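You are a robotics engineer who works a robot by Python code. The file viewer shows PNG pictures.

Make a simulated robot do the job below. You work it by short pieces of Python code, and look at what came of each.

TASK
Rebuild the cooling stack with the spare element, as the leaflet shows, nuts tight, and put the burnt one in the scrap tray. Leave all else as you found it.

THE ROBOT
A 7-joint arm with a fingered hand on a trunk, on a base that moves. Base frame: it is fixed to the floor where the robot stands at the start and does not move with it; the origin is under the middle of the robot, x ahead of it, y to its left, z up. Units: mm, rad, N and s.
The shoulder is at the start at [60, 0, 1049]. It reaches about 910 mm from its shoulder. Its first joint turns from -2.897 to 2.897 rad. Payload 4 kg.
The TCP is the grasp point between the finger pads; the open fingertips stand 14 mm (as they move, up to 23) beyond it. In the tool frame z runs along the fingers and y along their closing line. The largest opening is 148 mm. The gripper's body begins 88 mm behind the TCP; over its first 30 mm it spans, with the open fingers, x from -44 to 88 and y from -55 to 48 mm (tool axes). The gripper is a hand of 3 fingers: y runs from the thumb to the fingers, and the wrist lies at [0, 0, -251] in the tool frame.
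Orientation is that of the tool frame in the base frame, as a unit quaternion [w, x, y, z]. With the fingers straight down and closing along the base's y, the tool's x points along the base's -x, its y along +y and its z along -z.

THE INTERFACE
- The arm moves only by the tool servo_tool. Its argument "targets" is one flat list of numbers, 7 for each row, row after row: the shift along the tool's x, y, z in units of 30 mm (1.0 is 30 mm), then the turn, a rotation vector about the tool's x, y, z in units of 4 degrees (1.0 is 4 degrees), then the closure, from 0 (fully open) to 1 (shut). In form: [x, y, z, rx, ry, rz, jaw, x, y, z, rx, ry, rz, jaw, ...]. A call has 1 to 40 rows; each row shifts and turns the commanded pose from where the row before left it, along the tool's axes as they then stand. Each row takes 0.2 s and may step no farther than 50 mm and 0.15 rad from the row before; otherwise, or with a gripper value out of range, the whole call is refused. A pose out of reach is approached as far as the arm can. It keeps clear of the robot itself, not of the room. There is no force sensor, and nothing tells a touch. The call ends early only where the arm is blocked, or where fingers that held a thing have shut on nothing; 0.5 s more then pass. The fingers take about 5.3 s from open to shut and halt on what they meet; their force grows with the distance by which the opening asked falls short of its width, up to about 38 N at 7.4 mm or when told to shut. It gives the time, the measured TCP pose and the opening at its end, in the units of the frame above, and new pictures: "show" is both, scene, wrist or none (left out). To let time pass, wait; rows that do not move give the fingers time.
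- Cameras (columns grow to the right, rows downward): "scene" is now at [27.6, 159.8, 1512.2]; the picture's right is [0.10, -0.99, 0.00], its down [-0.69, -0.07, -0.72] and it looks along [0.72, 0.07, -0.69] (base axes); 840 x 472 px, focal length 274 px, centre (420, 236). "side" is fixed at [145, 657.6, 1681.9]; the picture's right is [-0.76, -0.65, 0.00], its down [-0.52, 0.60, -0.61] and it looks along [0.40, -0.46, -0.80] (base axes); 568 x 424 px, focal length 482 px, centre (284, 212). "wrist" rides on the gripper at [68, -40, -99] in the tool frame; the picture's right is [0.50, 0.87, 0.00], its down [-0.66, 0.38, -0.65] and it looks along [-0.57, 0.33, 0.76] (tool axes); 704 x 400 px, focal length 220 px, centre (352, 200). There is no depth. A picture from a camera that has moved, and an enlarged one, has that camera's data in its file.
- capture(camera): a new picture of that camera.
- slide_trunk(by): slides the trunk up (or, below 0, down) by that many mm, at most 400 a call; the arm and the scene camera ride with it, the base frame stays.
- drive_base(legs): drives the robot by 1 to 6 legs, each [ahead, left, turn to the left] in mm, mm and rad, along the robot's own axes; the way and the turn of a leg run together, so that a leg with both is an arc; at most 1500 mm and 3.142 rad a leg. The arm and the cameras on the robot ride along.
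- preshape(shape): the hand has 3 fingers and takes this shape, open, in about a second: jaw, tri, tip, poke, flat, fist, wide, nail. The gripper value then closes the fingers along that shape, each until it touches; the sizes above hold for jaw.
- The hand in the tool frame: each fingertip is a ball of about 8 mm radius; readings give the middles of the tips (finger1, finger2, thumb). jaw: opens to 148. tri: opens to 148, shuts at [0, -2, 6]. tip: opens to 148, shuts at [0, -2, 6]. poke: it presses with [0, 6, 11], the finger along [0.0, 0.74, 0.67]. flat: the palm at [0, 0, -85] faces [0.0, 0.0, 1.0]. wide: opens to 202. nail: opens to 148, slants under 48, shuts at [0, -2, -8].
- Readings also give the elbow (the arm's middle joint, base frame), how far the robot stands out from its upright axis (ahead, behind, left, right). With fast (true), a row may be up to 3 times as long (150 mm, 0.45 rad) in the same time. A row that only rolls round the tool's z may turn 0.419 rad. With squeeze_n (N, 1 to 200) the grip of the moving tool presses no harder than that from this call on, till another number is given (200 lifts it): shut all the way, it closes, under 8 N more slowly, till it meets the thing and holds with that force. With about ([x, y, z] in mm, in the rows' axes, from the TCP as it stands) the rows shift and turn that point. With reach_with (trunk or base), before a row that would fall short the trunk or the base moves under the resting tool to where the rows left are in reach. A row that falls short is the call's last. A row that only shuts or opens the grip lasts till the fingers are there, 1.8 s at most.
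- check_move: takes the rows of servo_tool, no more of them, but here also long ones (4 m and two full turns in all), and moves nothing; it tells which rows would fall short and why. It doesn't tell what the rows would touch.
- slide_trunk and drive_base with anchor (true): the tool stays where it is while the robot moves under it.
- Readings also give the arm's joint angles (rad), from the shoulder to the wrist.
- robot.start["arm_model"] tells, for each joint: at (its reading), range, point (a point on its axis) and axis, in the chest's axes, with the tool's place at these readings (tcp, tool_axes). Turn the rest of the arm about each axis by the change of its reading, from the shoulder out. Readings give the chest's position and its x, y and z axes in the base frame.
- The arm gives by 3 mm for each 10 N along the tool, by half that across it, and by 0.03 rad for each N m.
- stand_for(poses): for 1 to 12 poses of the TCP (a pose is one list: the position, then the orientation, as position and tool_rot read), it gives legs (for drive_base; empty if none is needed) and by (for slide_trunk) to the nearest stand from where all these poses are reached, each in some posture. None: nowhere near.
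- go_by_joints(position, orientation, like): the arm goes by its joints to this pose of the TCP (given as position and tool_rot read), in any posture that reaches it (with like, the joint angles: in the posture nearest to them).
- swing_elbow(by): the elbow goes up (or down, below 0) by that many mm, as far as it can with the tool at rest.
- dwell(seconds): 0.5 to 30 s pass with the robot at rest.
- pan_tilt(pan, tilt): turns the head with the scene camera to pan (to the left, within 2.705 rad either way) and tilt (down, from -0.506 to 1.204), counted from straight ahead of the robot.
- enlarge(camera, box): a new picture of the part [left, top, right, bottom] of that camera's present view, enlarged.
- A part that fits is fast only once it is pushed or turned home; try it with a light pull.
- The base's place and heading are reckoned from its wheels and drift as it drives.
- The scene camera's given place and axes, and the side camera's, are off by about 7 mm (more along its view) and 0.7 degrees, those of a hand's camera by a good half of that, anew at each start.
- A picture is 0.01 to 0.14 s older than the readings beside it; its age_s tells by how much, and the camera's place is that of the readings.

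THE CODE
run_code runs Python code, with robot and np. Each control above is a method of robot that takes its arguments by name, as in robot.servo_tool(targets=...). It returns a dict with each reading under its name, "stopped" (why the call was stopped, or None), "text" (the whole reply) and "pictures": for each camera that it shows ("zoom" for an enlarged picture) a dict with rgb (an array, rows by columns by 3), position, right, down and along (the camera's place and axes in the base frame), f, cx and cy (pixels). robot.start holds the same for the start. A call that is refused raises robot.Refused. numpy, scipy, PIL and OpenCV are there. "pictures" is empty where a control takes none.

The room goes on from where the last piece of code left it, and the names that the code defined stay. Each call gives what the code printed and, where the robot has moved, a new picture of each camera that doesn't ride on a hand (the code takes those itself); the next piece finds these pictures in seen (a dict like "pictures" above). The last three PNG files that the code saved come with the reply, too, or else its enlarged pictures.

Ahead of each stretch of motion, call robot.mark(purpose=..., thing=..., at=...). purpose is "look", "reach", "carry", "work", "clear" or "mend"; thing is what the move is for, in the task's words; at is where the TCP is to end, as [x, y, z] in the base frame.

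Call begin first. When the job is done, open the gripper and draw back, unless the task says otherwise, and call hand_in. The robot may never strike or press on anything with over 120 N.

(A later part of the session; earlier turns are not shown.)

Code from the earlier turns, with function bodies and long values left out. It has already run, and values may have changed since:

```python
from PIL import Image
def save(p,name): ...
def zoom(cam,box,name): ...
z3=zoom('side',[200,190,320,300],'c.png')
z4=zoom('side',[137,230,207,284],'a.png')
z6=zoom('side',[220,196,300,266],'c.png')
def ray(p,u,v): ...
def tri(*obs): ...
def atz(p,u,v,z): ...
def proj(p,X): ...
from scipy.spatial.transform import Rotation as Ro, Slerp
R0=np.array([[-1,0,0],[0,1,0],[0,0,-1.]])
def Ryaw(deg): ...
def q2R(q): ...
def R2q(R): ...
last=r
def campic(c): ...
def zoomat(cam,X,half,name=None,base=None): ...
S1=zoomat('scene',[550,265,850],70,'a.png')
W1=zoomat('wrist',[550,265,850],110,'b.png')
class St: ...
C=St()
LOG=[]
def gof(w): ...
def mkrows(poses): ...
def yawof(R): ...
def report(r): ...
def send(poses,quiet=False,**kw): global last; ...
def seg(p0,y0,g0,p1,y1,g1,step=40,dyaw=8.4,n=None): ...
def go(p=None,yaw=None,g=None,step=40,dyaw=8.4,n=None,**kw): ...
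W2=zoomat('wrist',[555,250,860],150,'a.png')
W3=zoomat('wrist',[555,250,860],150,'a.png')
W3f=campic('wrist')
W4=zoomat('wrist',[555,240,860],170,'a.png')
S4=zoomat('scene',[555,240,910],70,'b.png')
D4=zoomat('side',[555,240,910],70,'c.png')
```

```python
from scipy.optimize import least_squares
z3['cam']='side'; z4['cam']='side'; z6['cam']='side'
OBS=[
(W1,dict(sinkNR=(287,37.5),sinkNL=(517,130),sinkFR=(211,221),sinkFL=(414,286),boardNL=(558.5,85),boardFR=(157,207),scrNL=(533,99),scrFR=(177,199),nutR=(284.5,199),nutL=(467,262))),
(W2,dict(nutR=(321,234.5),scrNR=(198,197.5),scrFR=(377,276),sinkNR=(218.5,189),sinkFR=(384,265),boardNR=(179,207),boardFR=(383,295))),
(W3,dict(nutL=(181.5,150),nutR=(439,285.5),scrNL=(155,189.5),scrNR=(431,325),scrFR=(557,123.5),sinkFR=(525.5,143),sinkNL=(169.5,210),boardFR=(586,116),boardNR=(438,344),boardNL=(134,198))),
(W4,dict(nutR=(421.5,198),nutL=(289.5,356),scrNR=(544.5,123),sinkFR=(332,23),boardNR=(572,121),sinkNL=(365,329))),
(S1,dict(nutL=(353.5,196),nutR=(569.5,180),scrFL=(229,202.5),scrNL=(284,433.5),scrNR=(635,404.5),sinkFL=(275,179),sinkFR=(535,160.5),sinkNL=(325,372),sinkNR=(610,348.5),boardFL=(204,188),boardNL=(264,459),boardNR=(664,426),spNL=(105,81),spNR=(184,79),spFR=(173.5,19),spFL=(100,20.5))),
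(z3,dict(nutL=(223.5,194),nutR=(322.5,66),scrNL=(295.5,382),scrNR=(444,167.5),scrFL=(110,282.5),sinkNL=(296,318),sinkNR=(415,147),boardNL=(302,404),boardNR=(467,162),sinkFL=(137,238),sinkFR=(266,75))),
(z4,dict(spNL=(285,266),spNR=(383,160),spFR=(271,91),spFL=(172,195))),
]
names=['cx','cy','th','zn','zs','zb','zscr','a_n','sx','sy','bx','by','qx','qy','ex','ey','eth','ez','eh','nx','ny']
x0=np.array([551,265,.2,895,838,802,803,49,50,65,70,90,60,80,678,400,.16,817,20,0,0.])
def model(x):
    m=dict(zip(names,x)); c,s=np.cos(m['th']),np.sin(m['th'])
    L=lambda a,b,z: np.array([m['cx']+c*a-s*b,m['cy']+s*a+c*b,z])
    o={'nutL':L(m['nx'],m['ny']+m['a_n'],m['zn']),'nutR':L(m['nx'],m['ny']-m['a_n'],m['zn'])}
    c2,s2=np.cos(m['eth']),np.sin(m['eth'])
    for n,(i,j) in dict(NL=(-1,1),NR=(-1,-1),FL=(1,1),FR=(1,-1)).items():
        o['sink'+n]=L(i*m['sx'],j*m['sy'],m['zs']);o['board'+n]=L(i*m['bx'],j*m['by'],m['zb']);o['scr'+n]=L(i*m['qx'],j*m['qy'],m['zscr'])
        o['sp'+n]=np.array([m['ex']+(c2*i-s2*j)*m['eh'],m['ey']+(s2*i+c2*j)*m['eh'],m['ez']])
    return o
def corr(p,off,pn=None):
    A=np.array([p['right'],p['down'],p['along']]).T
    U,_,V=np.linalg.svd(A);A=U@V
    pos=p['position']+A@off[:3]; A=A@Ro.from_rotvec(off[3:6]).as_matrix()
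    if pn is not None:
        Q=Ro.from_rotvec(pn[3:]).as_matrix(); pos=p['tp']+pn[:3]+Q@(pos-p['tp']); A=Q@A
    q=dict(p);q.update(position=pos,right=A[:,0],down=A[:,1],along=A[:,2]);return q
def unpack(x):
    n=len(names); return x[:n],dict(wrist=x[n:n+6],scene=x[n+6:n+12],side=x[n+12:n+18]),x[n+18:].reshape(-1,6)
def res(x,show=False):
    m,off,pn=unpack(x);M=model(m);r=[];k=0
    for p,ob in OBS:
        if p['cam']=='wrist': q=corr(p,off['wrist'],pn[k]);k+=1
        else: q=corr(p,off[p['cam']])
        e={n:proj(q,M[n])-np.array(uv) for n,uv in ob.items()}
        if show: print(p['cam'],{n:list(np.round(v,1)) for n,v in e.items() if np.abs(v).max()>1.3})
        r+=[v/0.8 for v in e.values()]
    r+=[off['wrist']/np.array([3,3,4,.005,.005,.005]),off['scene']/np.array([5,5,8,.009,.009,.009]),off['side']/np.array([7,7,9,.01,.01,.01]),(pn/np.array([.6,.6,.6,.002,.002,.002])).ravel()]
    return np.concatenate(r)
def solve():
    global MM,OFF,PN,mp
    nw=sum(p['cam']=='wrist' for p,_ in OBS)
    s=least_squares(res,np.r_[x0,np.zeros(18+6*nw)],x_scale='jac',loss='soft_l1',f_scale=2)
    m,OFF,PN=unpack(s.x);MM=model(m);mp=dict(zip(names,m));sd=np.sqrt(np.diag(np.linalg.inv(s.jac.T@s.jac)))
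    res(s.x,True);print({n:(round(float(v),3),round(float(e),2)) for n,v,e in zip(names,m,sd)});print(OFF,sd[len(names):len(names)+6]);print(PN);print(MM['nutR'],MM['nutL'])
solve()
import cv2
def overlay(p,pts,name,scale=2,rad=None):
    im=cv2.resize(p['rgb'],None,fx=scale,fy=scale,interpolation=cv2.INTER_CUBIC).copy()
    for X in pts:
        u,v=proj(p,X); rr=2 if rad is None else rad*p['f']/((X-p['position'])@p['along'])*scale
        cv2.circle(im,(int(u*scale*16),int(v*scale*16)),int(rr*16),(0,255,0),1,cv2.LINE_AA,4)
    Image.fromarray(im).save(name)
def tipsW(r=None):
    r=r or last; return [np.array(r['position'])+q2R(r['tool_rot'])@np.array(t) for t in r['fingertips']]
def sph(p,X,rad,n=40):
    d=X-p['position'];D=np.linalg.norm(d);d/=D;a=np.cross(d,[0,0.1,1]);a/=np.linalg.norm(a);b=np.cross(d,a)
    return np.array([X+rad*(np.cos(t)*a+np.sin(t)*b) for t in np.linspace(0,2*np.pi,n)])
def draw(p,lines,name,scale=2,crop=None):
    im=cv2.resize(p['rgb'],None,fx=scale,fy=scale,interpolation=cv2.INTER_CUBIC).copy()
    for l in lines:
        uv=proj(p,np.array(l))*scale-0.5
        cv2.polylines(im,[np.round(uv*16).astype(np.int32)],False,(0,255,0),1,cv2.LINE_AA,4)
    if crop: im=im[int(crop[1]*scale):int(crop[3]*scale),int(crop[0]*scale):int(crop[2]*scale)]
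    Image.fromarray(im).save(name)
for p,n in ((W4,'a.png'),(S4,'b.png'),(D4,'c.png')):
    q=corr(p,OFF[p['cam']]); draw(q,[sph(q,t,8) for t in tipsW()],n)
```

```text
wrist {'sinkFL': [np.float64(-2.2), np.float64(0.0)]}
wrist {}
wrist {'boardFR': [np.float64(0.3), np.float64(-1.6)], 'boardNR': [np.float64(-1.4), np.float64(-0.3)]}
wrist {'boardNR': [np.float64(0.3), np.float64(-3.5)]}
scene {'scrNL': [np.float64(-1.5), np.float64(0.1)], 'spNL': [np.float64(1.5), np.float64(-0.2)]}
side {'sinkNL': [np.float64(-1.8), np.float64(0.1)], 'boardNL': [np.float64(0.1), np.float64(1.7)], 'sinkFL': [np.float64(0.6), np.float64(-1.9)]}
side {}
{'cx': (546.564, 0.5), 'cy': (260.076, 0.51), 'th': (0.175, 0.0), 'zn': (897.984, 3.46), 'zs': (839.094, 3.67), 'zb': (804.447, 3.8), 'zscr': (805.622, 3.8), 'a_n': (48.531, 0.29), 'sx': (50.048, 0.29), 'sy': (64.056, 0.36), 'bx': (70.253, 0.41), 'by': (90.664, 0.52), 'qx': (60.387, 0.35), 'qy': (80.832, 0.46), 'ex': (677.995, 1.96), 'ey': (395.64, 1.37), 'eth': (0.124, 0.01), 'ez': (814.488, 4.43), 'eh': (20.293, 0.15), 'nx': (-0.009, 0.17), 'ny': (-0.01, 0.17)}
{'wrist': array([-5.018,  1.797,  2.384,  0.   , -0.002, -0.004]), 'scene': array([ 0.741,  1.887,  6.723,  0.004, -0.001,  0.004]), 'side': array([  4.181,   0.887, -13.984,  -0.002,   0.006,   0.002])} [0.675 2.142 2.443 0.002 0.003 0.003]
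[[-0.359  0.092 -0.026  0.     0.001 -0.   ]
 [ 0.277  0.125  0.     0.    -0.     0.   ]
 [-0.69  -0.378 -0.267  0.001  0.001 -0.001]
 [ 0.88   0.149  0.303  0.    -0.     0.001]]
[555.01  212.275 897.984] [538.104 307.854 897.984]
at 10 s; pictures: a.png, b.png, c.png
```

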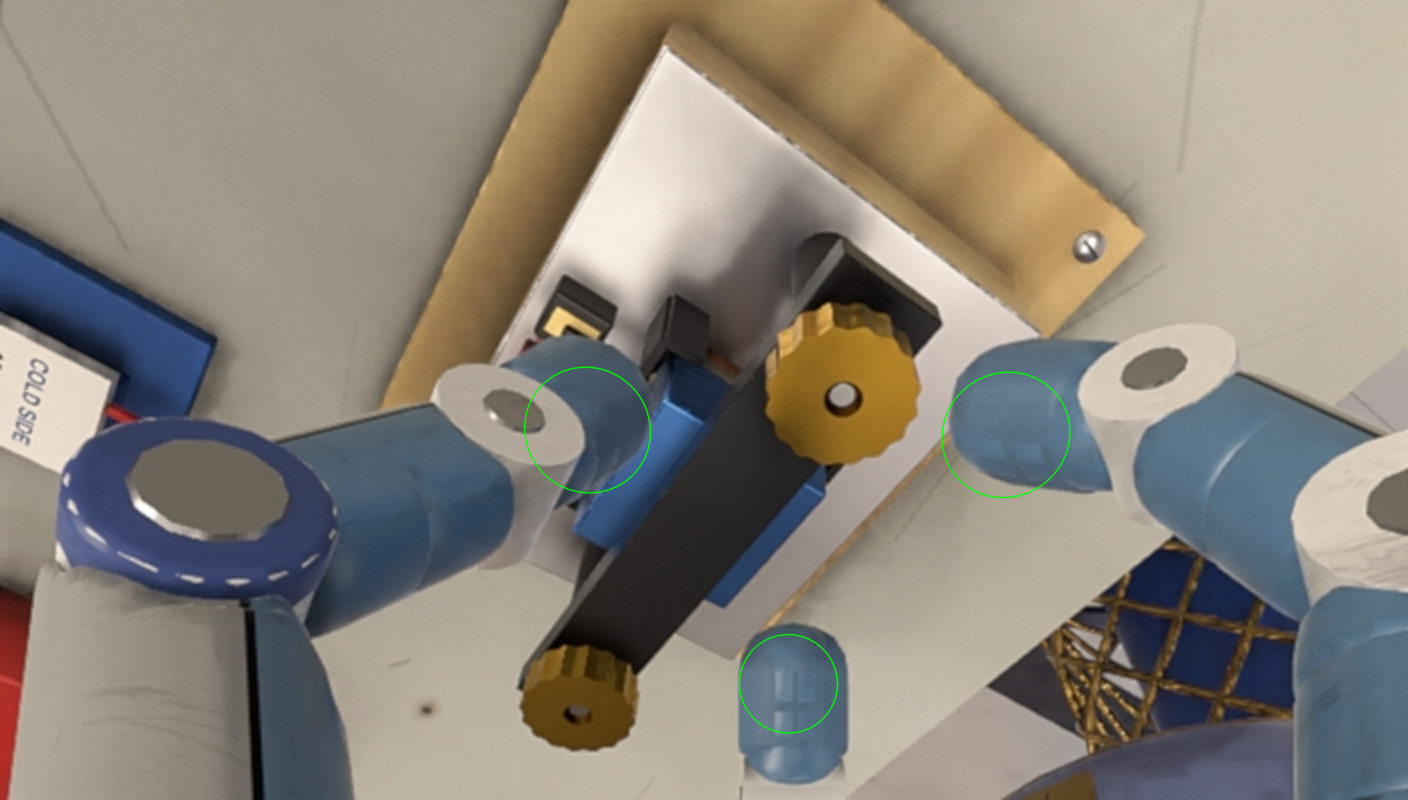

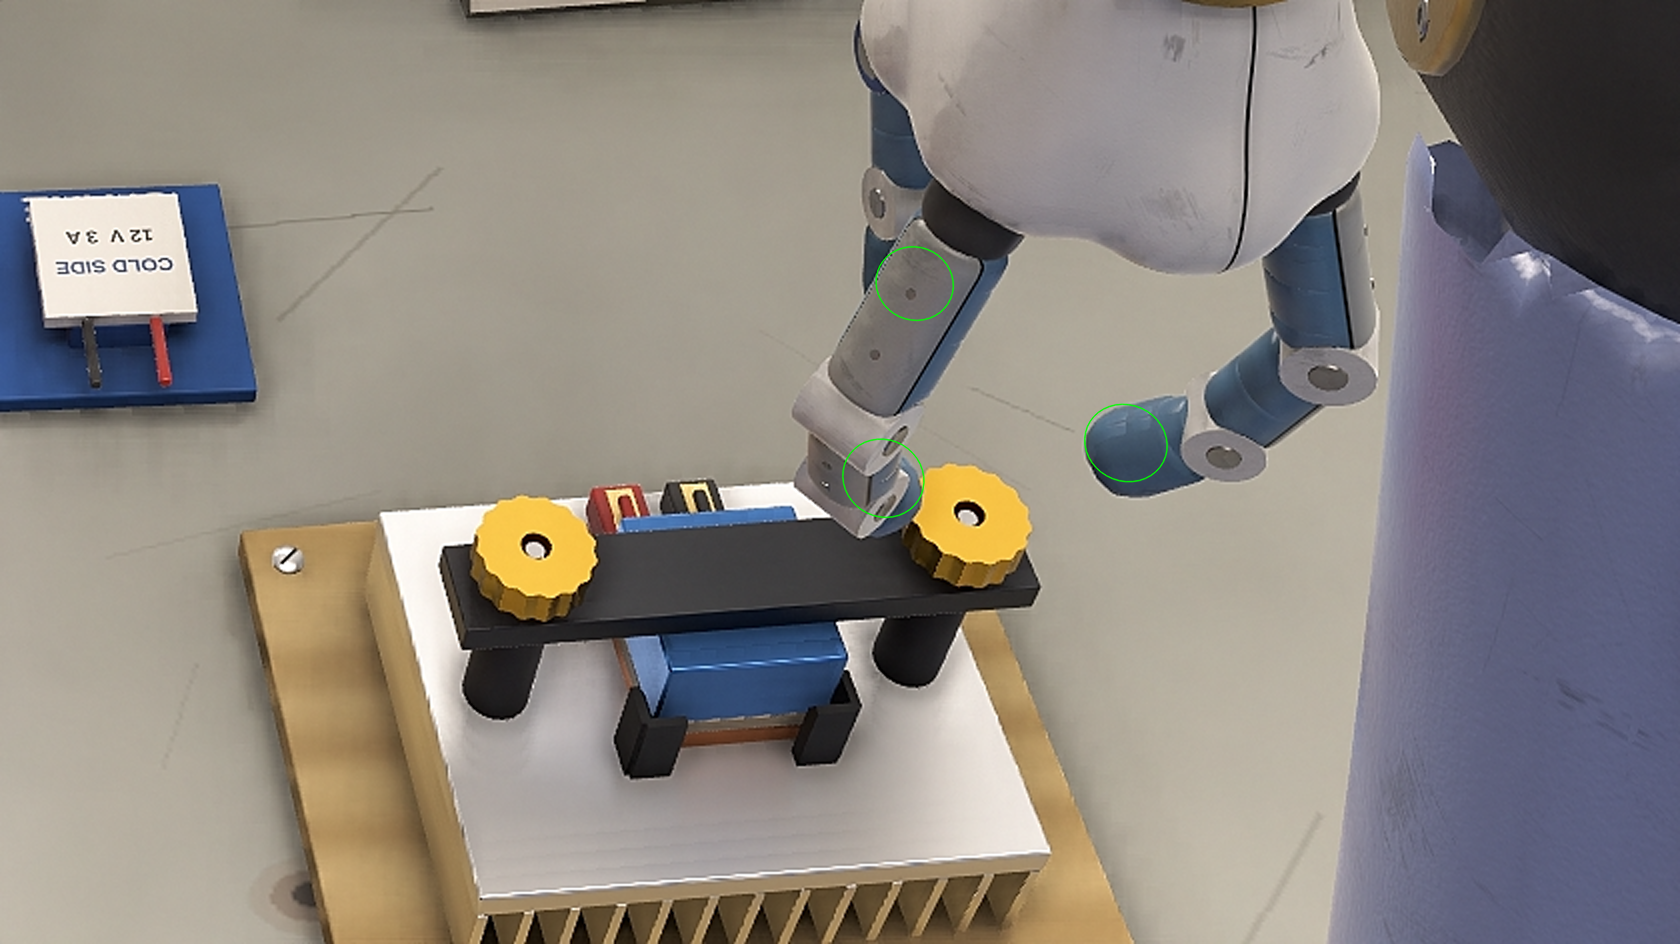

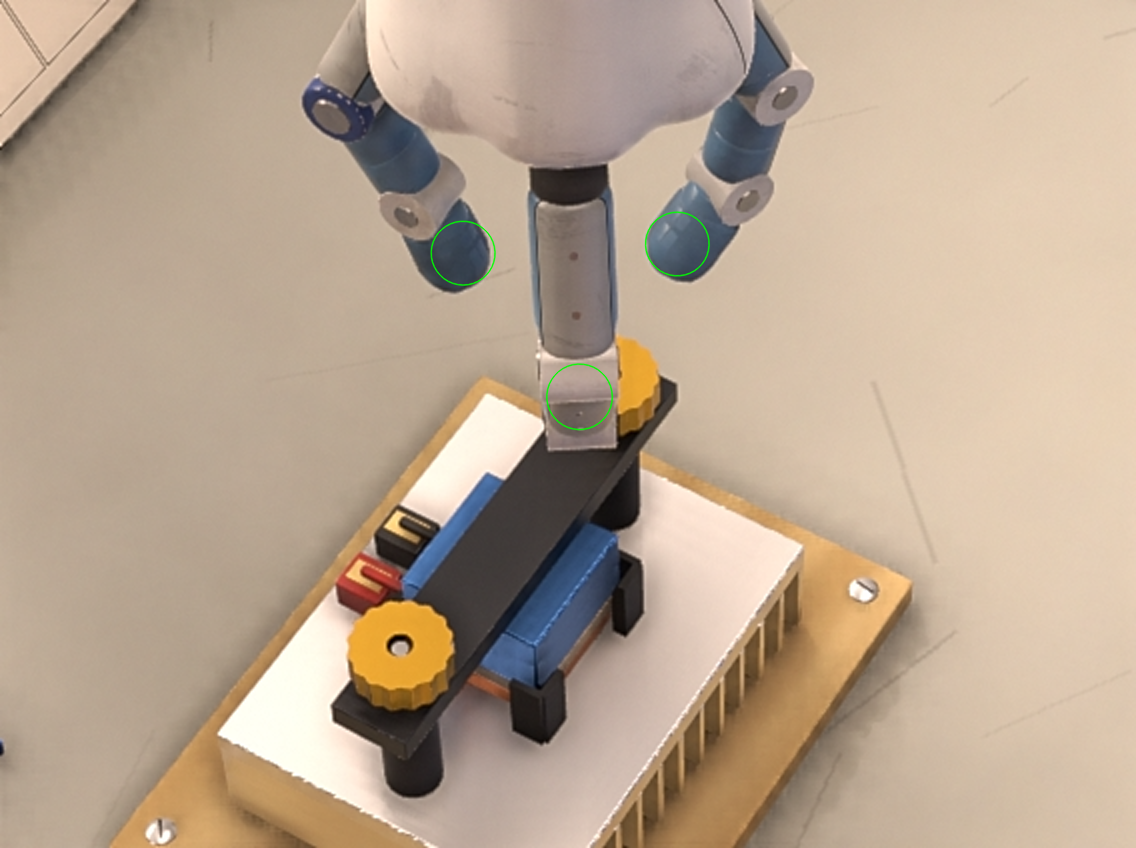

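```python
T=tipsW()
Wt=zoomat('wrist',np.mean(T,0),110,None)
St_=zoomat('scene',T[0],35,None)
Dt=zoomat('side',np.mean(T,0)+[0,0,10],47,None)
for p,n in ((Wt,'a.png'),(St_,'b.png'),(Dt,'c.png')):
    q=corr(p,OFF[p['cam']]); draw(q,[sph(q,t-[0,0,3.5],8) for t in T],n,scale=2 if p is not St_ else 1)
```

```text
at 10 s; pictures: a.png, b.png, c.png
```

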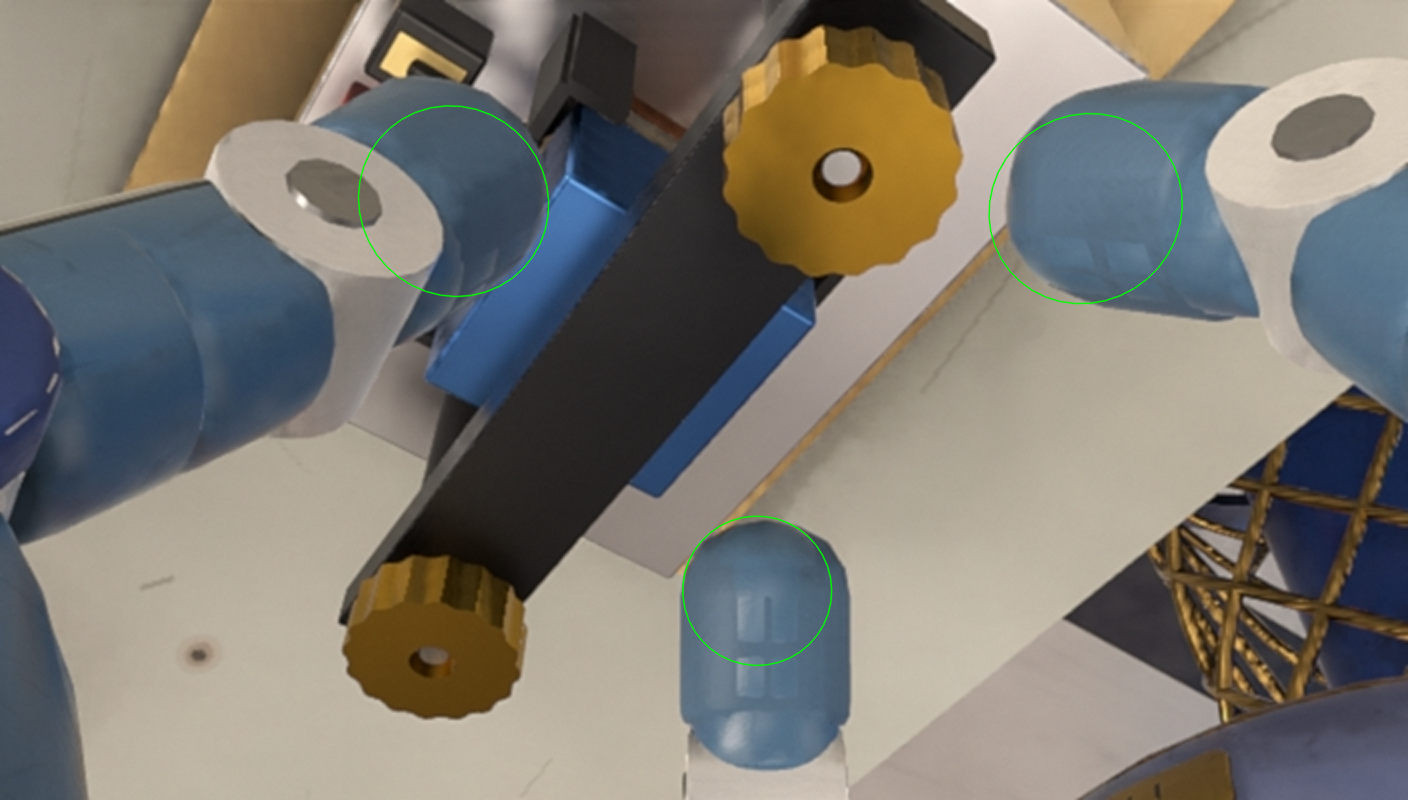

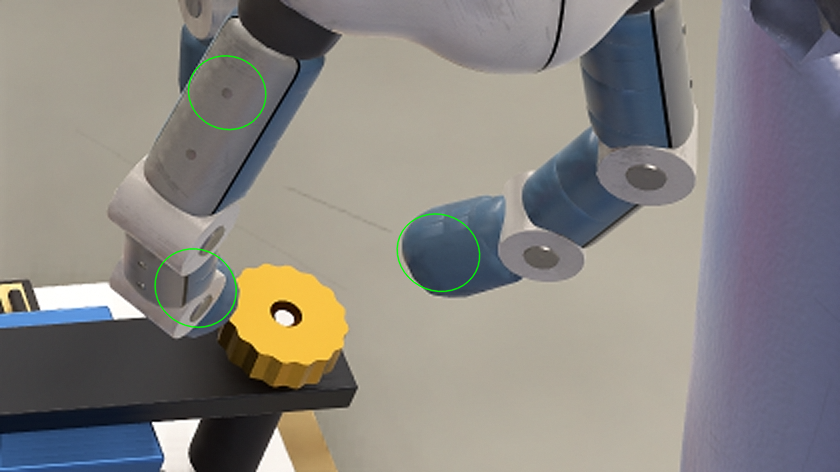

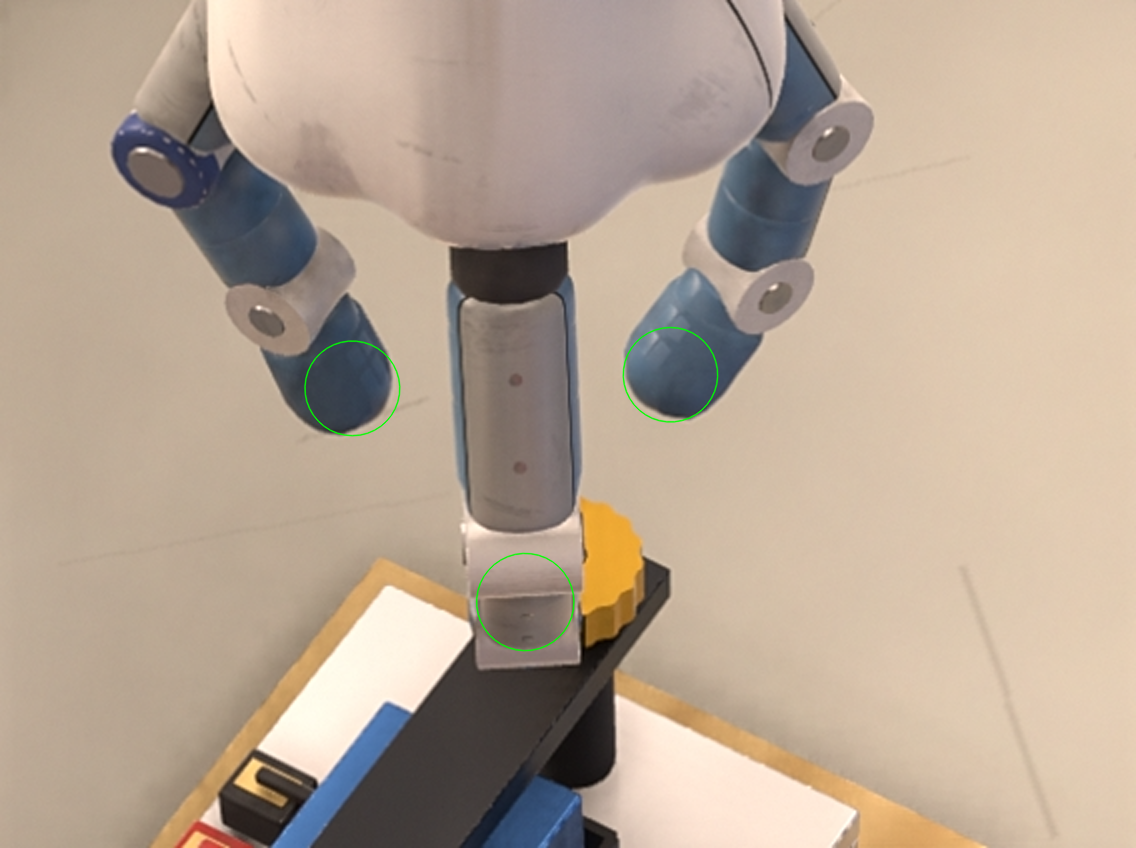

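```python
TIPOBS=[(Wt,last,{0:(551.5,98.2),2:(221.5,93.5),1:(382.5,298.5)},2.5),(St_,last,{0:(443,253)},3),(Dt,last,{0:(337.5,185),2:(171,193)},2)]
def res(x,show=False):
    m,off,pn=unpack(x);M=model(m);r=[];k=0;md=dict(zip(names,m));pk={}
    for p,ob in OBS:
        if p['cam']=='wrist': q=corr(p,off['wrist'],pn[k]);pk[tuple(p['tp'])]=pn[k];k+=1
        else: q=corr(p,off[p['cam']])
        e={n:proj(q,M[n])-np.array(uv) for n,uv in ob.items()}
        if show: print(p['cam'],{n:np.round(v,1).tolist() for n,v in e.items() if np.abs(v).max()>1.5})
        r+=[v/0.8 for v in e.values()]
    for p,rd,ob,sg in TIPOBS:
        q=corr(p,off[p['cam']])
        for i,uv in ob.items():
            t=np.array(rd['fingertips'][i]);u=-t*[1,1,0];u/=np.linalg.norm(u);ax=u*0.67+np.array([0,0,.74])
            X=np.array(rd['position'])+q2R(rd['tool_rot'])@(t-md['ext']*ax)
            if p['cam']!='wrist': X=X+pk[tuple(rd['position'])][:3]
            e=proj(q,X)-np.array(uv); r.append(e/sg)
            if show: print('tip',p['cam'],i,e)
    r+=[np.array([(md['bx']-70)/.2,(md['by']-90)/.2,(md['qx']-60)/.2,(md['qy']-80)/.2,(md['eh']-20)/.1,md['ext']/1.5,md['nx']/.05,md['ny']/.05])]
    r+=[off['wrist']/np.array([3,3,4,.005,.005,.005]),off['scene']/np.array([5,5,8,.009,.009,.009]),off['side']/np.array([7,7,9,.01,.01,.01]),(pn/np.array([.6,.6,.6,.002,.002,.002])).ravel()]
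    return np.concatenate(r)
names=names[:21]+['ext']; x0=np.r_[x0[:21],0]
solve()
```

```text
wrist {'sinkFL': [-2.3, -0.1]}
wrist {}
wrist {'boardFR': [0.4, -1.8]}
wrist {'boardNR': [0.5, -3.5]}
scene {}
side {'sinkNL': [-1.7, 0.2], 'boardNL': [0.3, 1.9], 'sinkFL': [0.4, -1.8]}
side {}
tip wrist 0 [-0.433  0.502]
tip wrist 2 [0.103 1.288]
tip wrist 1 [-2.825 -1.137]
tip scene 0 [0.636 0.009]
tip side 0 [-0.344  0.237]
tip side 2 [-0.171 -0.645]
{'cx': (546.575, 0.44), 'cy': (259.666, 0.38), 'th': (0.175, 0.0), 'zn': (904.101, 0.74), 'zs': (845.715, 0.8), 'zb': (811.3, 0.86), 'zscr': (812.548, 0.85), 'a_n': (48.189, 0.15), 'sx': (49.694, 0.14), 'sy': (63.593, 0.15), 'bx': (69.839, 0.15), 'by': (89.999, 0.15), 'qx': (59.977, 0.13), 'qy': (80.168, 0.15), 'ex': (676.212, 1.54), 'ey': (394.368, 0.78), 'eth': (0.123, 0.01), 'ez': (822.496, 2.1), 'eh': (20.069, 0.08), 'nx': (-0.001, 0.05), 'ny': (0.0, 0.05), 'ext': (1.795, 0.38)}
{'wrist': array([-5.346,  5.375, -0.703,  0.   , -0.002, -0.004]), 'scene': array([ 2.556, -0.537,  7.274,  0.005, -0.001,  0.004]), 'side': array([  3.116,  -1.773, -10.891,  -0.001,   0.007,   0.003])} [0.4   0.407 0.743 0.002 0.002 0.003]
[[-0.406  0.359 -0.345  0.     0.001 -0.   ]
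 [ 0.277  0.32  -0.034  0.    -0.     0.   ]
 [-0.53  -0.543 -0.148  0.001  0.002 -0.001]
 [ 0.679 -0.123  0.539 -0.    -0.     0.001]]
[554.966 212.214 904.101] [538.183 307.118 904.101]
at 10 s; pictures: none, as the robot has not moved
```

```python
def K(p): return corr(p,OFF[p['cam']])
def Kn(p):
    if p['cam']=='wrist':
        k=0
        for q,_ in OBS:
            if q['cam']=='wrist':
                if np.allclose(q['tp'],p['tp']): return corr(p,OFF['wrist'],PN[k])
                k+=1
    return K(p)
def Lw(a,b,z):
    c,s=np.cos(mp['th']),np.sin(mp['th']);return np.array([mp['cx']+c*a-s*b,mp['cy']+s*a+c*b,z])
def loc(X):
    c,s=np.cos(mp['th']),np.sin(mp['th']);d=np.array(X)-[mp['cx'],mp['cy'],0];return np.array([c*d[0]+s*d[1],-s*d[0]+c*d[1],d[2]])
def T3(n,*o):
    X,e=tri(*[(Kn(p),u/s,v/s) for p,u,v,s in o]);print(n,np.round(loc(X),1),e);return X
T3('barFL',(S4,441,547,2),(D4,333,708,2),(W3,151,95,1))
T3('barNL',(S4,462,629,2),(D4,406,746,2),(W1,498,238,1))
T3('barNR',(S4,1040,586,2),(D4,677,384,2),(Wt,995,59,2))
T3('barNRb',(S4,1033,605,2),(Wt,987,34,2))
T3('blkNL',(S4,669,669,2),(D4,536,646,2),(Wt,658,497,2))
T3('blkNR',(S4,846,657,2),(D4,617,537,2),(Wt,815,324,2))
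T3('blkFR',(S4,793,507,2),(D4,489,473,2),(Wt,569,177,2))
T3('blkFL',(S4,623,519,2),(D4,404,584,2),(Wt,427,378,2))
T3('gNLtop',(S4,642,721,2),(D4,543,693,2),(W1,431,166,1))
T3('gNLbot',(S4,633,779,2),(D4,545,742,2))
def circ(a,b,z,r): return [Lw(a+r*np.cos(t),b+r*np.sin(t),z) for t in np.linspace(0,2*np.pi,40)]
def rect(a,b,z,ha,hb): return [Lw(a+i*ha,b+j*hb,z) for i,j in((1,1),(1,-1),(-1,-1),(-1,1),(1,1))]
zn=mp['zn'];zs=mp['zs']
L_=[circ(0,s*48.1,z,13) for s in(1,-1) for z in (zn,zn-11)]+[rect(0,0,zn-11,12,62),rect(0,0,zn-17,12,62)]+[circ(0,s*48.1,zs,7.5) for s in (1,-1)]+[rect(0,0,zs,24,24)]
for p,n in ((Wt,'a.png'),(S1,'b.png'),(W3,'c.png')): draw(Kn(p),L_,n)
```

```text
barFL [  8.4  64.8 892.8] [0.6, 1.0, 1.6]
barNL [-10.3  64.1 889.2] [0.6, 0.5, 0.2]
barNR [-10.8 -63.6 890.5] [0.2, 0.2, 0.1]
barNRb [-10.9 -63.7 883.6] [0.0, 0.0]
blkNL [-19.5  19.7 882.3] [0.5, 0.2, 0.3]
blkNR [-19.7 -19.1 882.4] [0.2, 0.1, 0.2]
blkFR [ 19.1 -19.5 882.6] [0.1, 0.1, 0.2]
blkFL [ 19.3  19.8 881.9] [0.5, 0.5, 0.0]
gNLtop [-23.7  23.5 867.9] [1.2, 0.8, 1.3]
gNLbot [-21.8  21.  841.3] [0.2, 0.2]
at 10 s; pictures: a.png, b.png, c.png
```

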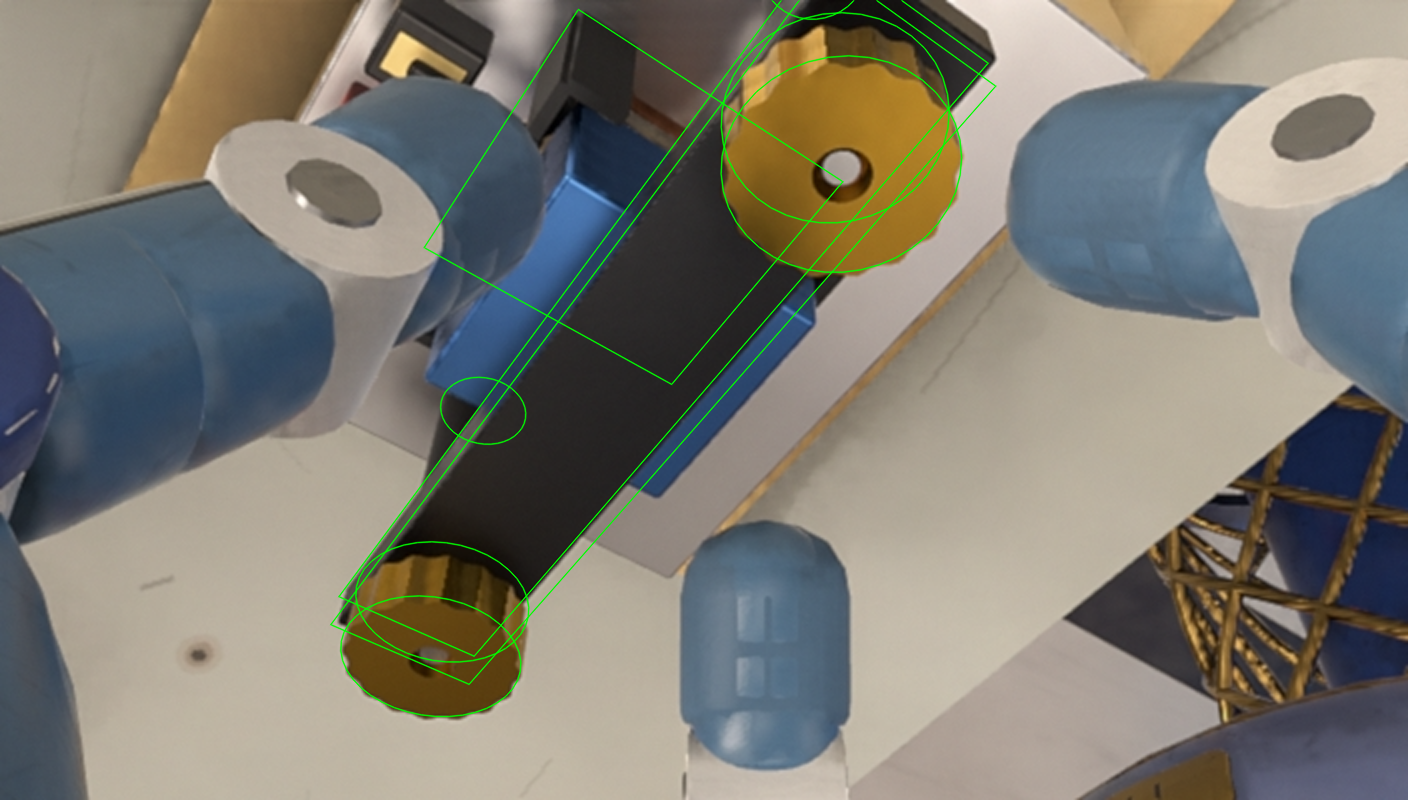

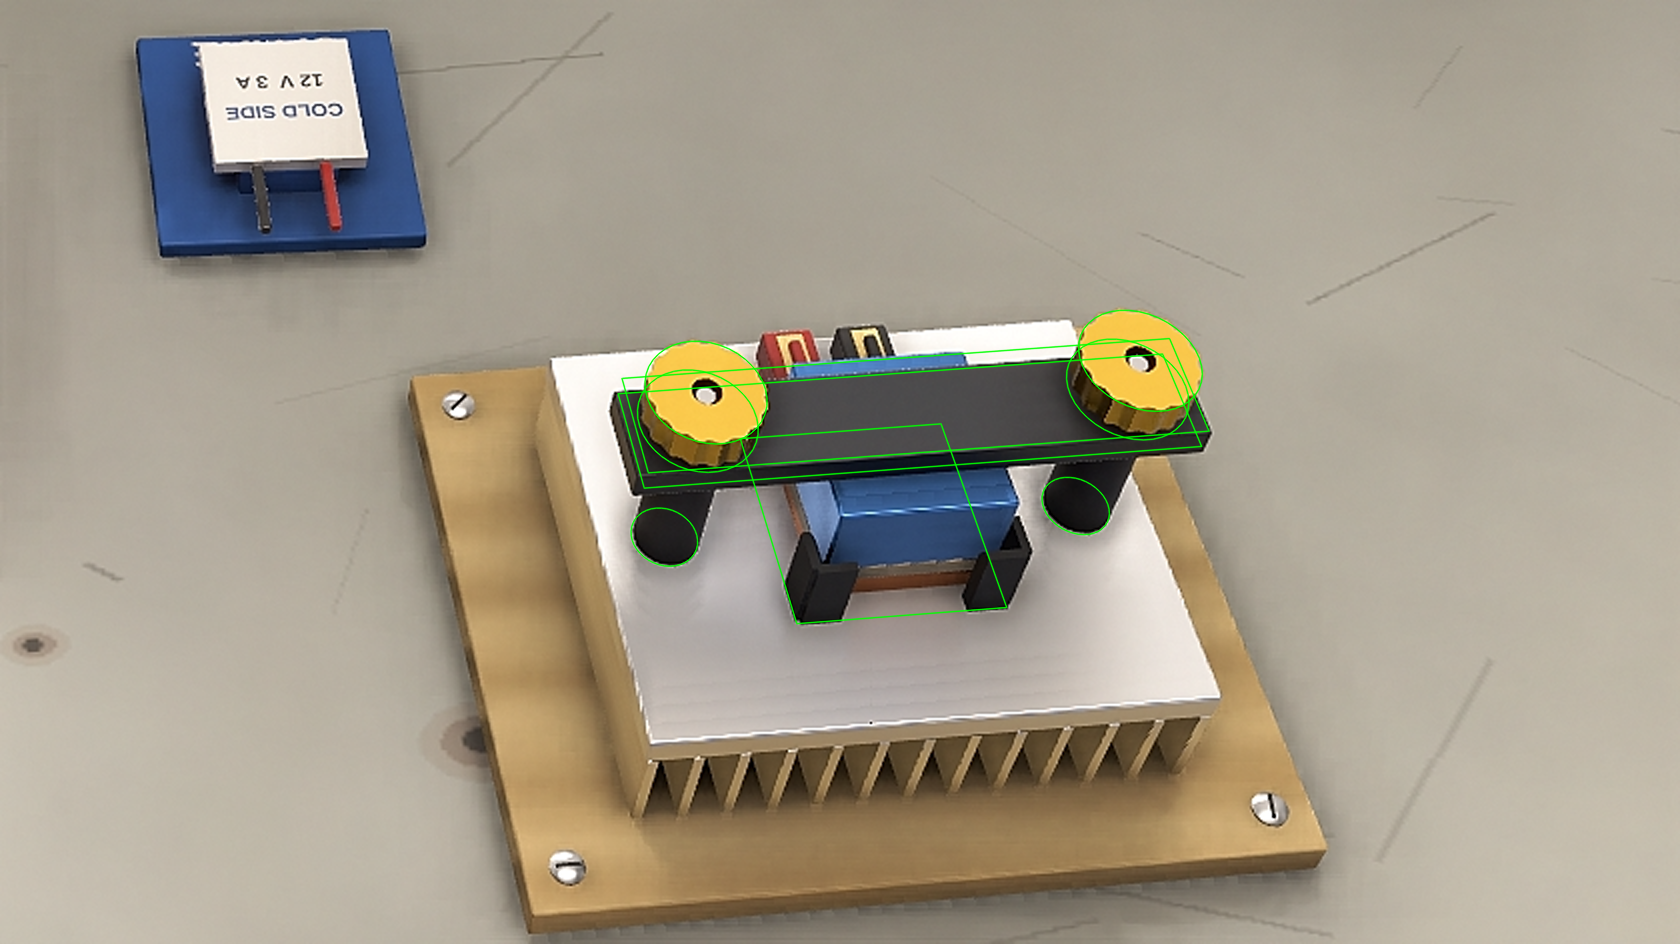

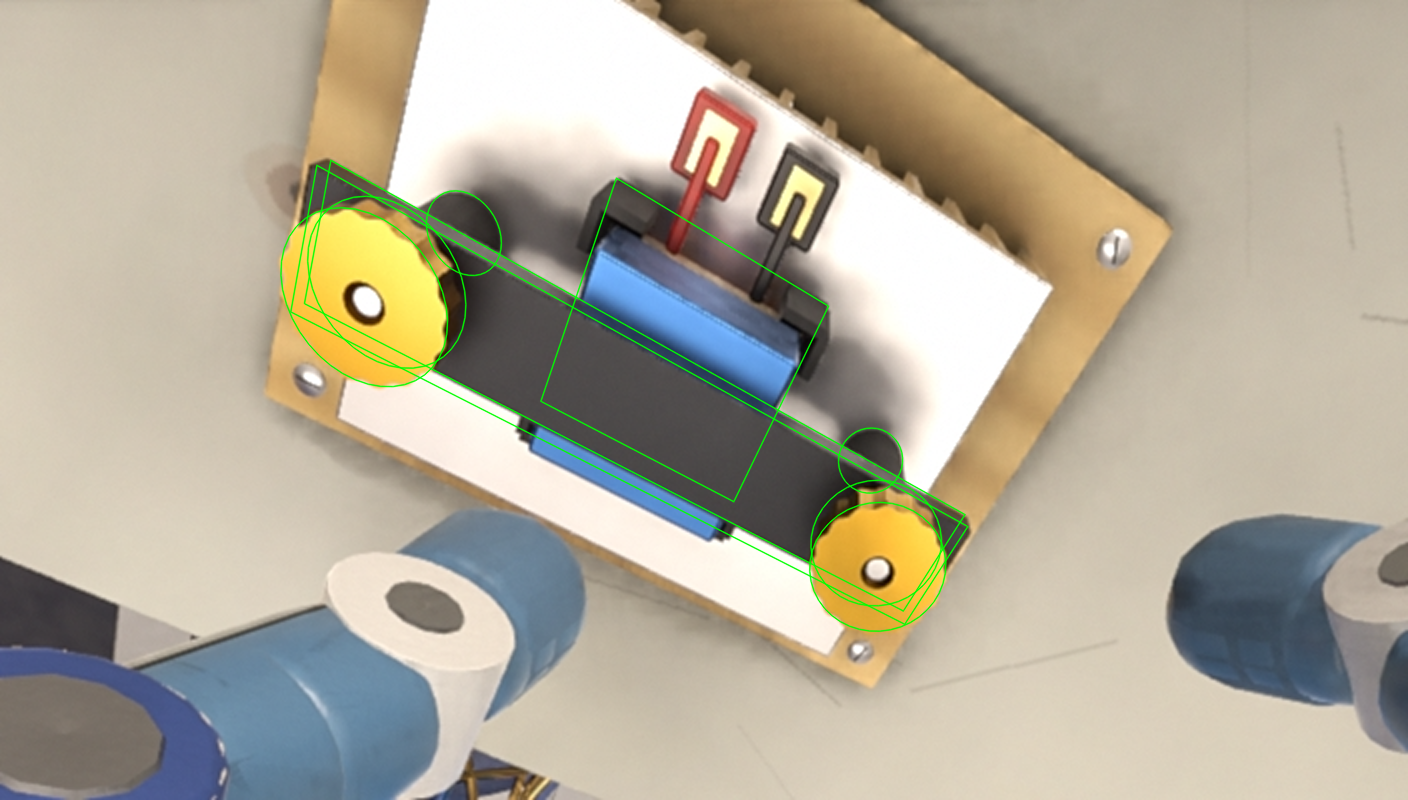

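```python
nR=MM['nutR'].copy(); nL=MM['nutL'].copy()
robot.mark(purpose='reach',thing='right nut',at=[555,212.3,906])
r=send(seg(C.p,C.yaw,C.g,[554.6,212.8,918],-260,0.70,n=2)+seg([554.6,212.8,918],-260,0.70,[554.6,212.8,906.5],-260,0.73,n=2)); C.yaw=-260
def look(tag='',half=110,sh=45,side=True,pt=None):
    X=np.array(last['position'])+q2R(last['tool_rot'])@np.array([0,0,8]) if pt is None else pt
    w=zoomat('wrist',X,half,'a.png'); s=zoomat('scene',X,sh,'b.png'); d=zoomat('side',X,47,'c.png') if side else None
    return w,s,d
A1=look()
```

```text
t 11.1 pos [554.8, 211.1, 905.9] cmd [554.6 212.8 906.5] yaw 99.8 z [ 0.002 -0.001 -1.   ] w 37.5 j7 2.621 tips [[21.9, 12.8, 6.1], [-22.1, 13.2, 4.4], [0.2, -26.7, 6.1]] stop None
at 11 s; pictures: scene, side, a.png, b.png, c.png
```

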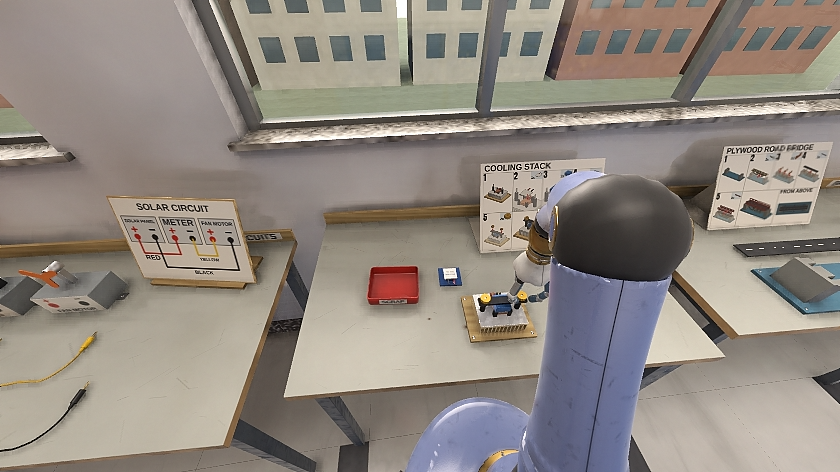

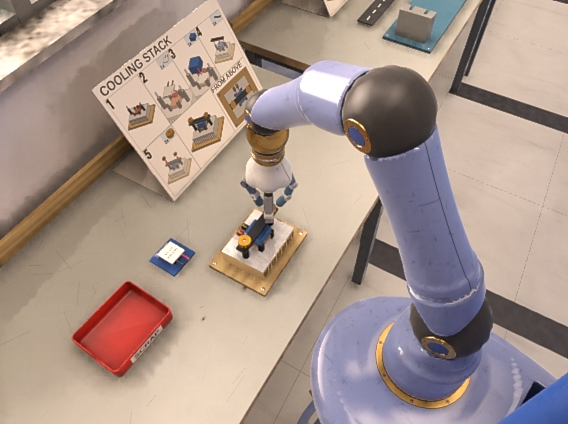

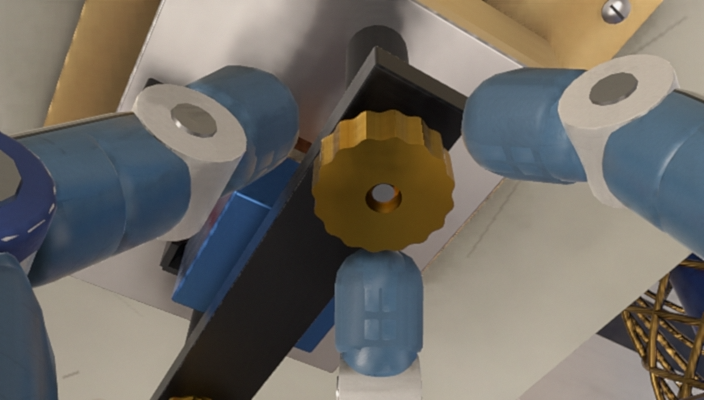

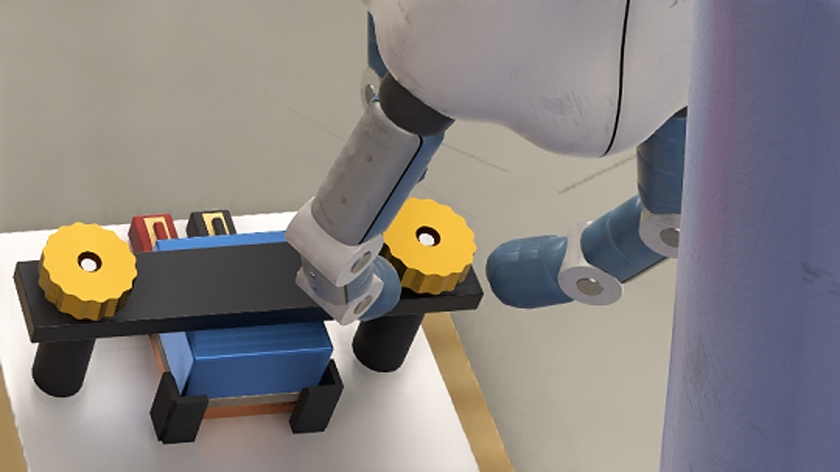

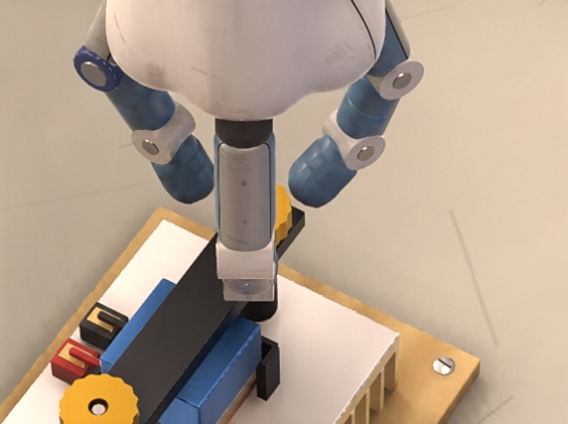

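```python
w=K(A1[0]); print(atz(w,383.5,198,zn), nR)
def vis_tips(tips,r=None):
    r=r or last; out=[]
    for t in tips:
        t=np.array(t,float);u=-t*[1,1,0];u/=np.linalg.norm(u);ax=u*0.67+np.array([0,0,.74])
        out.append(np.array(r['position'])+q2R(r['tool_rot'])@(t-mp['ext']*ax))
    return out
rr=26.7
nom=[[rr*.866,rr*.5,6],[-rr*.866,rr*.5,6],[0,-rr,6]]
L_=[sph(w,t,8) for t in vis_tips(nom)]+[circ(0,-48.2,zn,13),circ(0,-48.2,zn-8,13),rect(0,0,890.5,11,64)]
draw(w,L_,'a.png')
s=K(A1[1]);draw(s,[sph(s,t,8) for t in vis_tips(nom)]+[circ(0,-48.2,zn,13),circ(0,-48.2,zn-8,13),rect(0,0,890.5,11,64)],'b.png')
```

```text
[553.391 212.203 904.101] [554.966 212.214 904.101]
at 11 s; pictures: a.png, b.png
```

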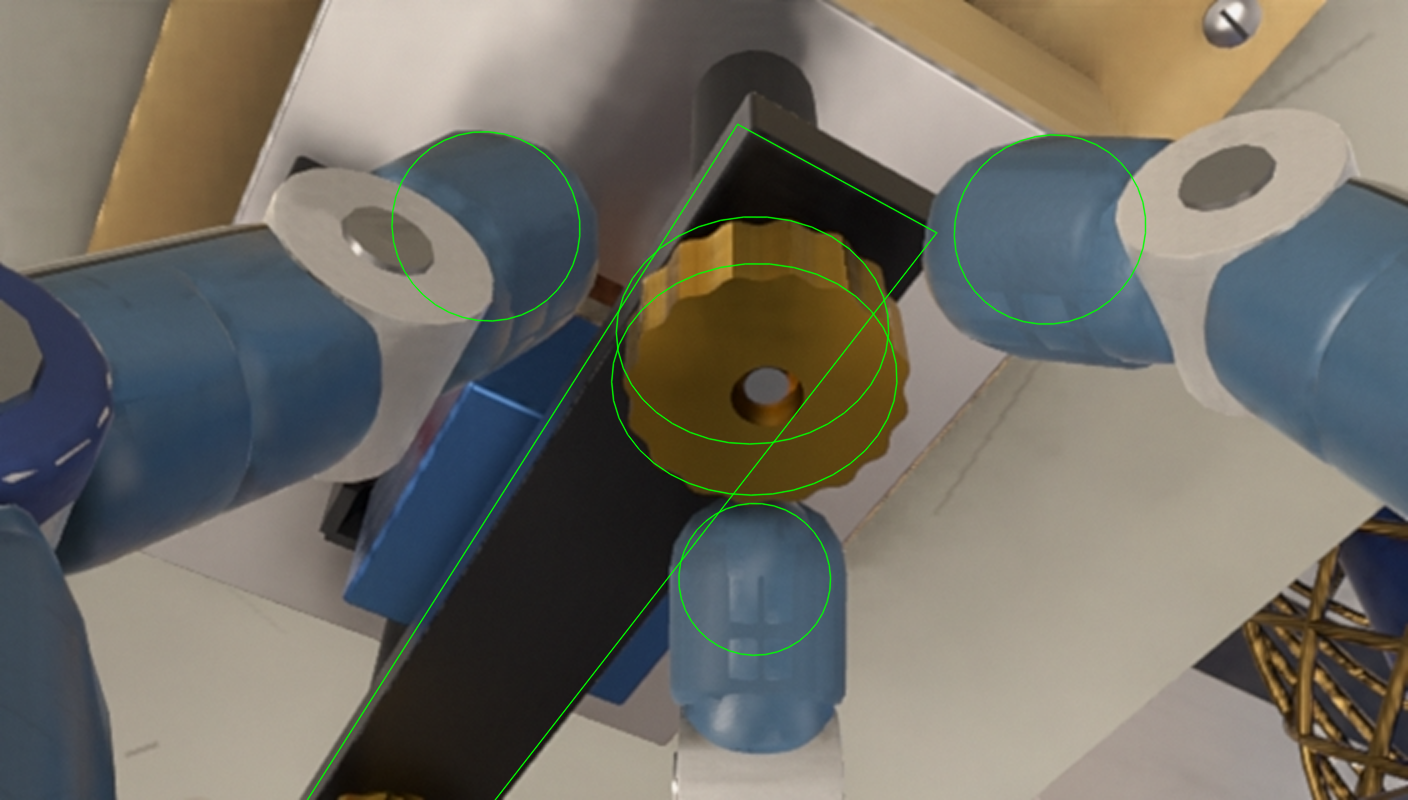

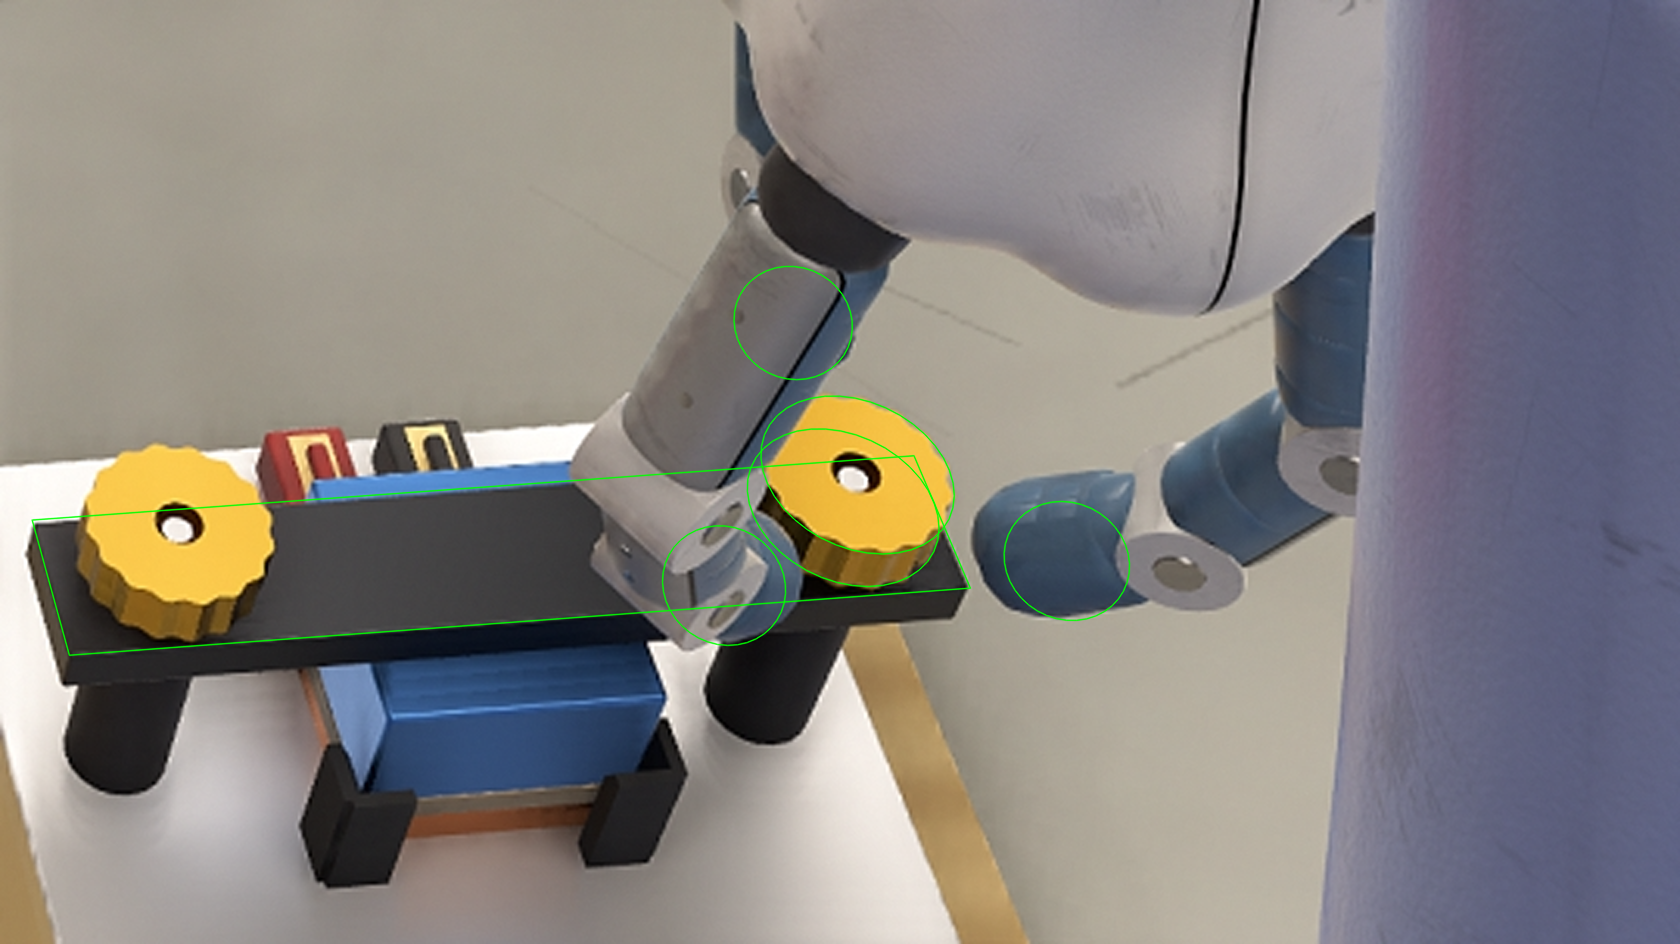

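```python
r=robot.capture(camera='wrist');print(r.keys());print(r['text']);print(r['pictures']['wrist']['position'],A1[0]['position'])
print(np.array(last['position'])+q2R(last['tool_rot'])@np.array([68,-40,-99]))
for p in (W1,W2,W3,W4,A1[0]): print(p['tR'].T@(p['position']-p['tp']), p['tR'].T@p['along'],p['tR'].T@p['right'])
```

```text
dict_keys(['stopped', 'text', 'taken', 'pictures'])
taken
[ 605.1  150.4 1004.1] [ 605.1  150.4 1004.1]
[ 605.656  151.043 1005.055]
[ 67.861 -39.707 -98.864] [-0.569  0.327  0.755] [0.5   0.866 0.001]
[ 68.225 -38.962 -98.925] [-0.568  0.328  0.755] [ 0.5    0.866 -0.   ]
[ 69.438 -39.186 -98.445] [-0.565  0.328  0.757] [ 0.5    0.866 -0.002]
[ 69.233 -38.834 -97.267] [-0.568  0.327  0.756] [0.5   0.866 0.001]
[ 68.537 -39.341 -98.045] [-0.566  0.327  0.757] [0.501 0.865 0.001]
at 11 s; pictures: none, as the robot has not moved
```

```python
p=np.array([553.8,213.7,906.5])
r=send([(p,C.R,0.76),(p,C.R,1.0)],squeeze_n=20)
A2=look()
```

```text
t 13.4 pos [554.5, 212.7, 905.3] cmd [553.8 213.7 906.5] yaw 100.0 z [ 0.002 -0.001 -1.   ] w 22.4 j7 2.623 tips [[15.9, 8.9, 5.1], [-14.6, 8.0, 5.1], [-0.3, -17.7, 5.3]] stop None
at 13 s; pictures: scene, side, a.png, b.png, c.png
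```

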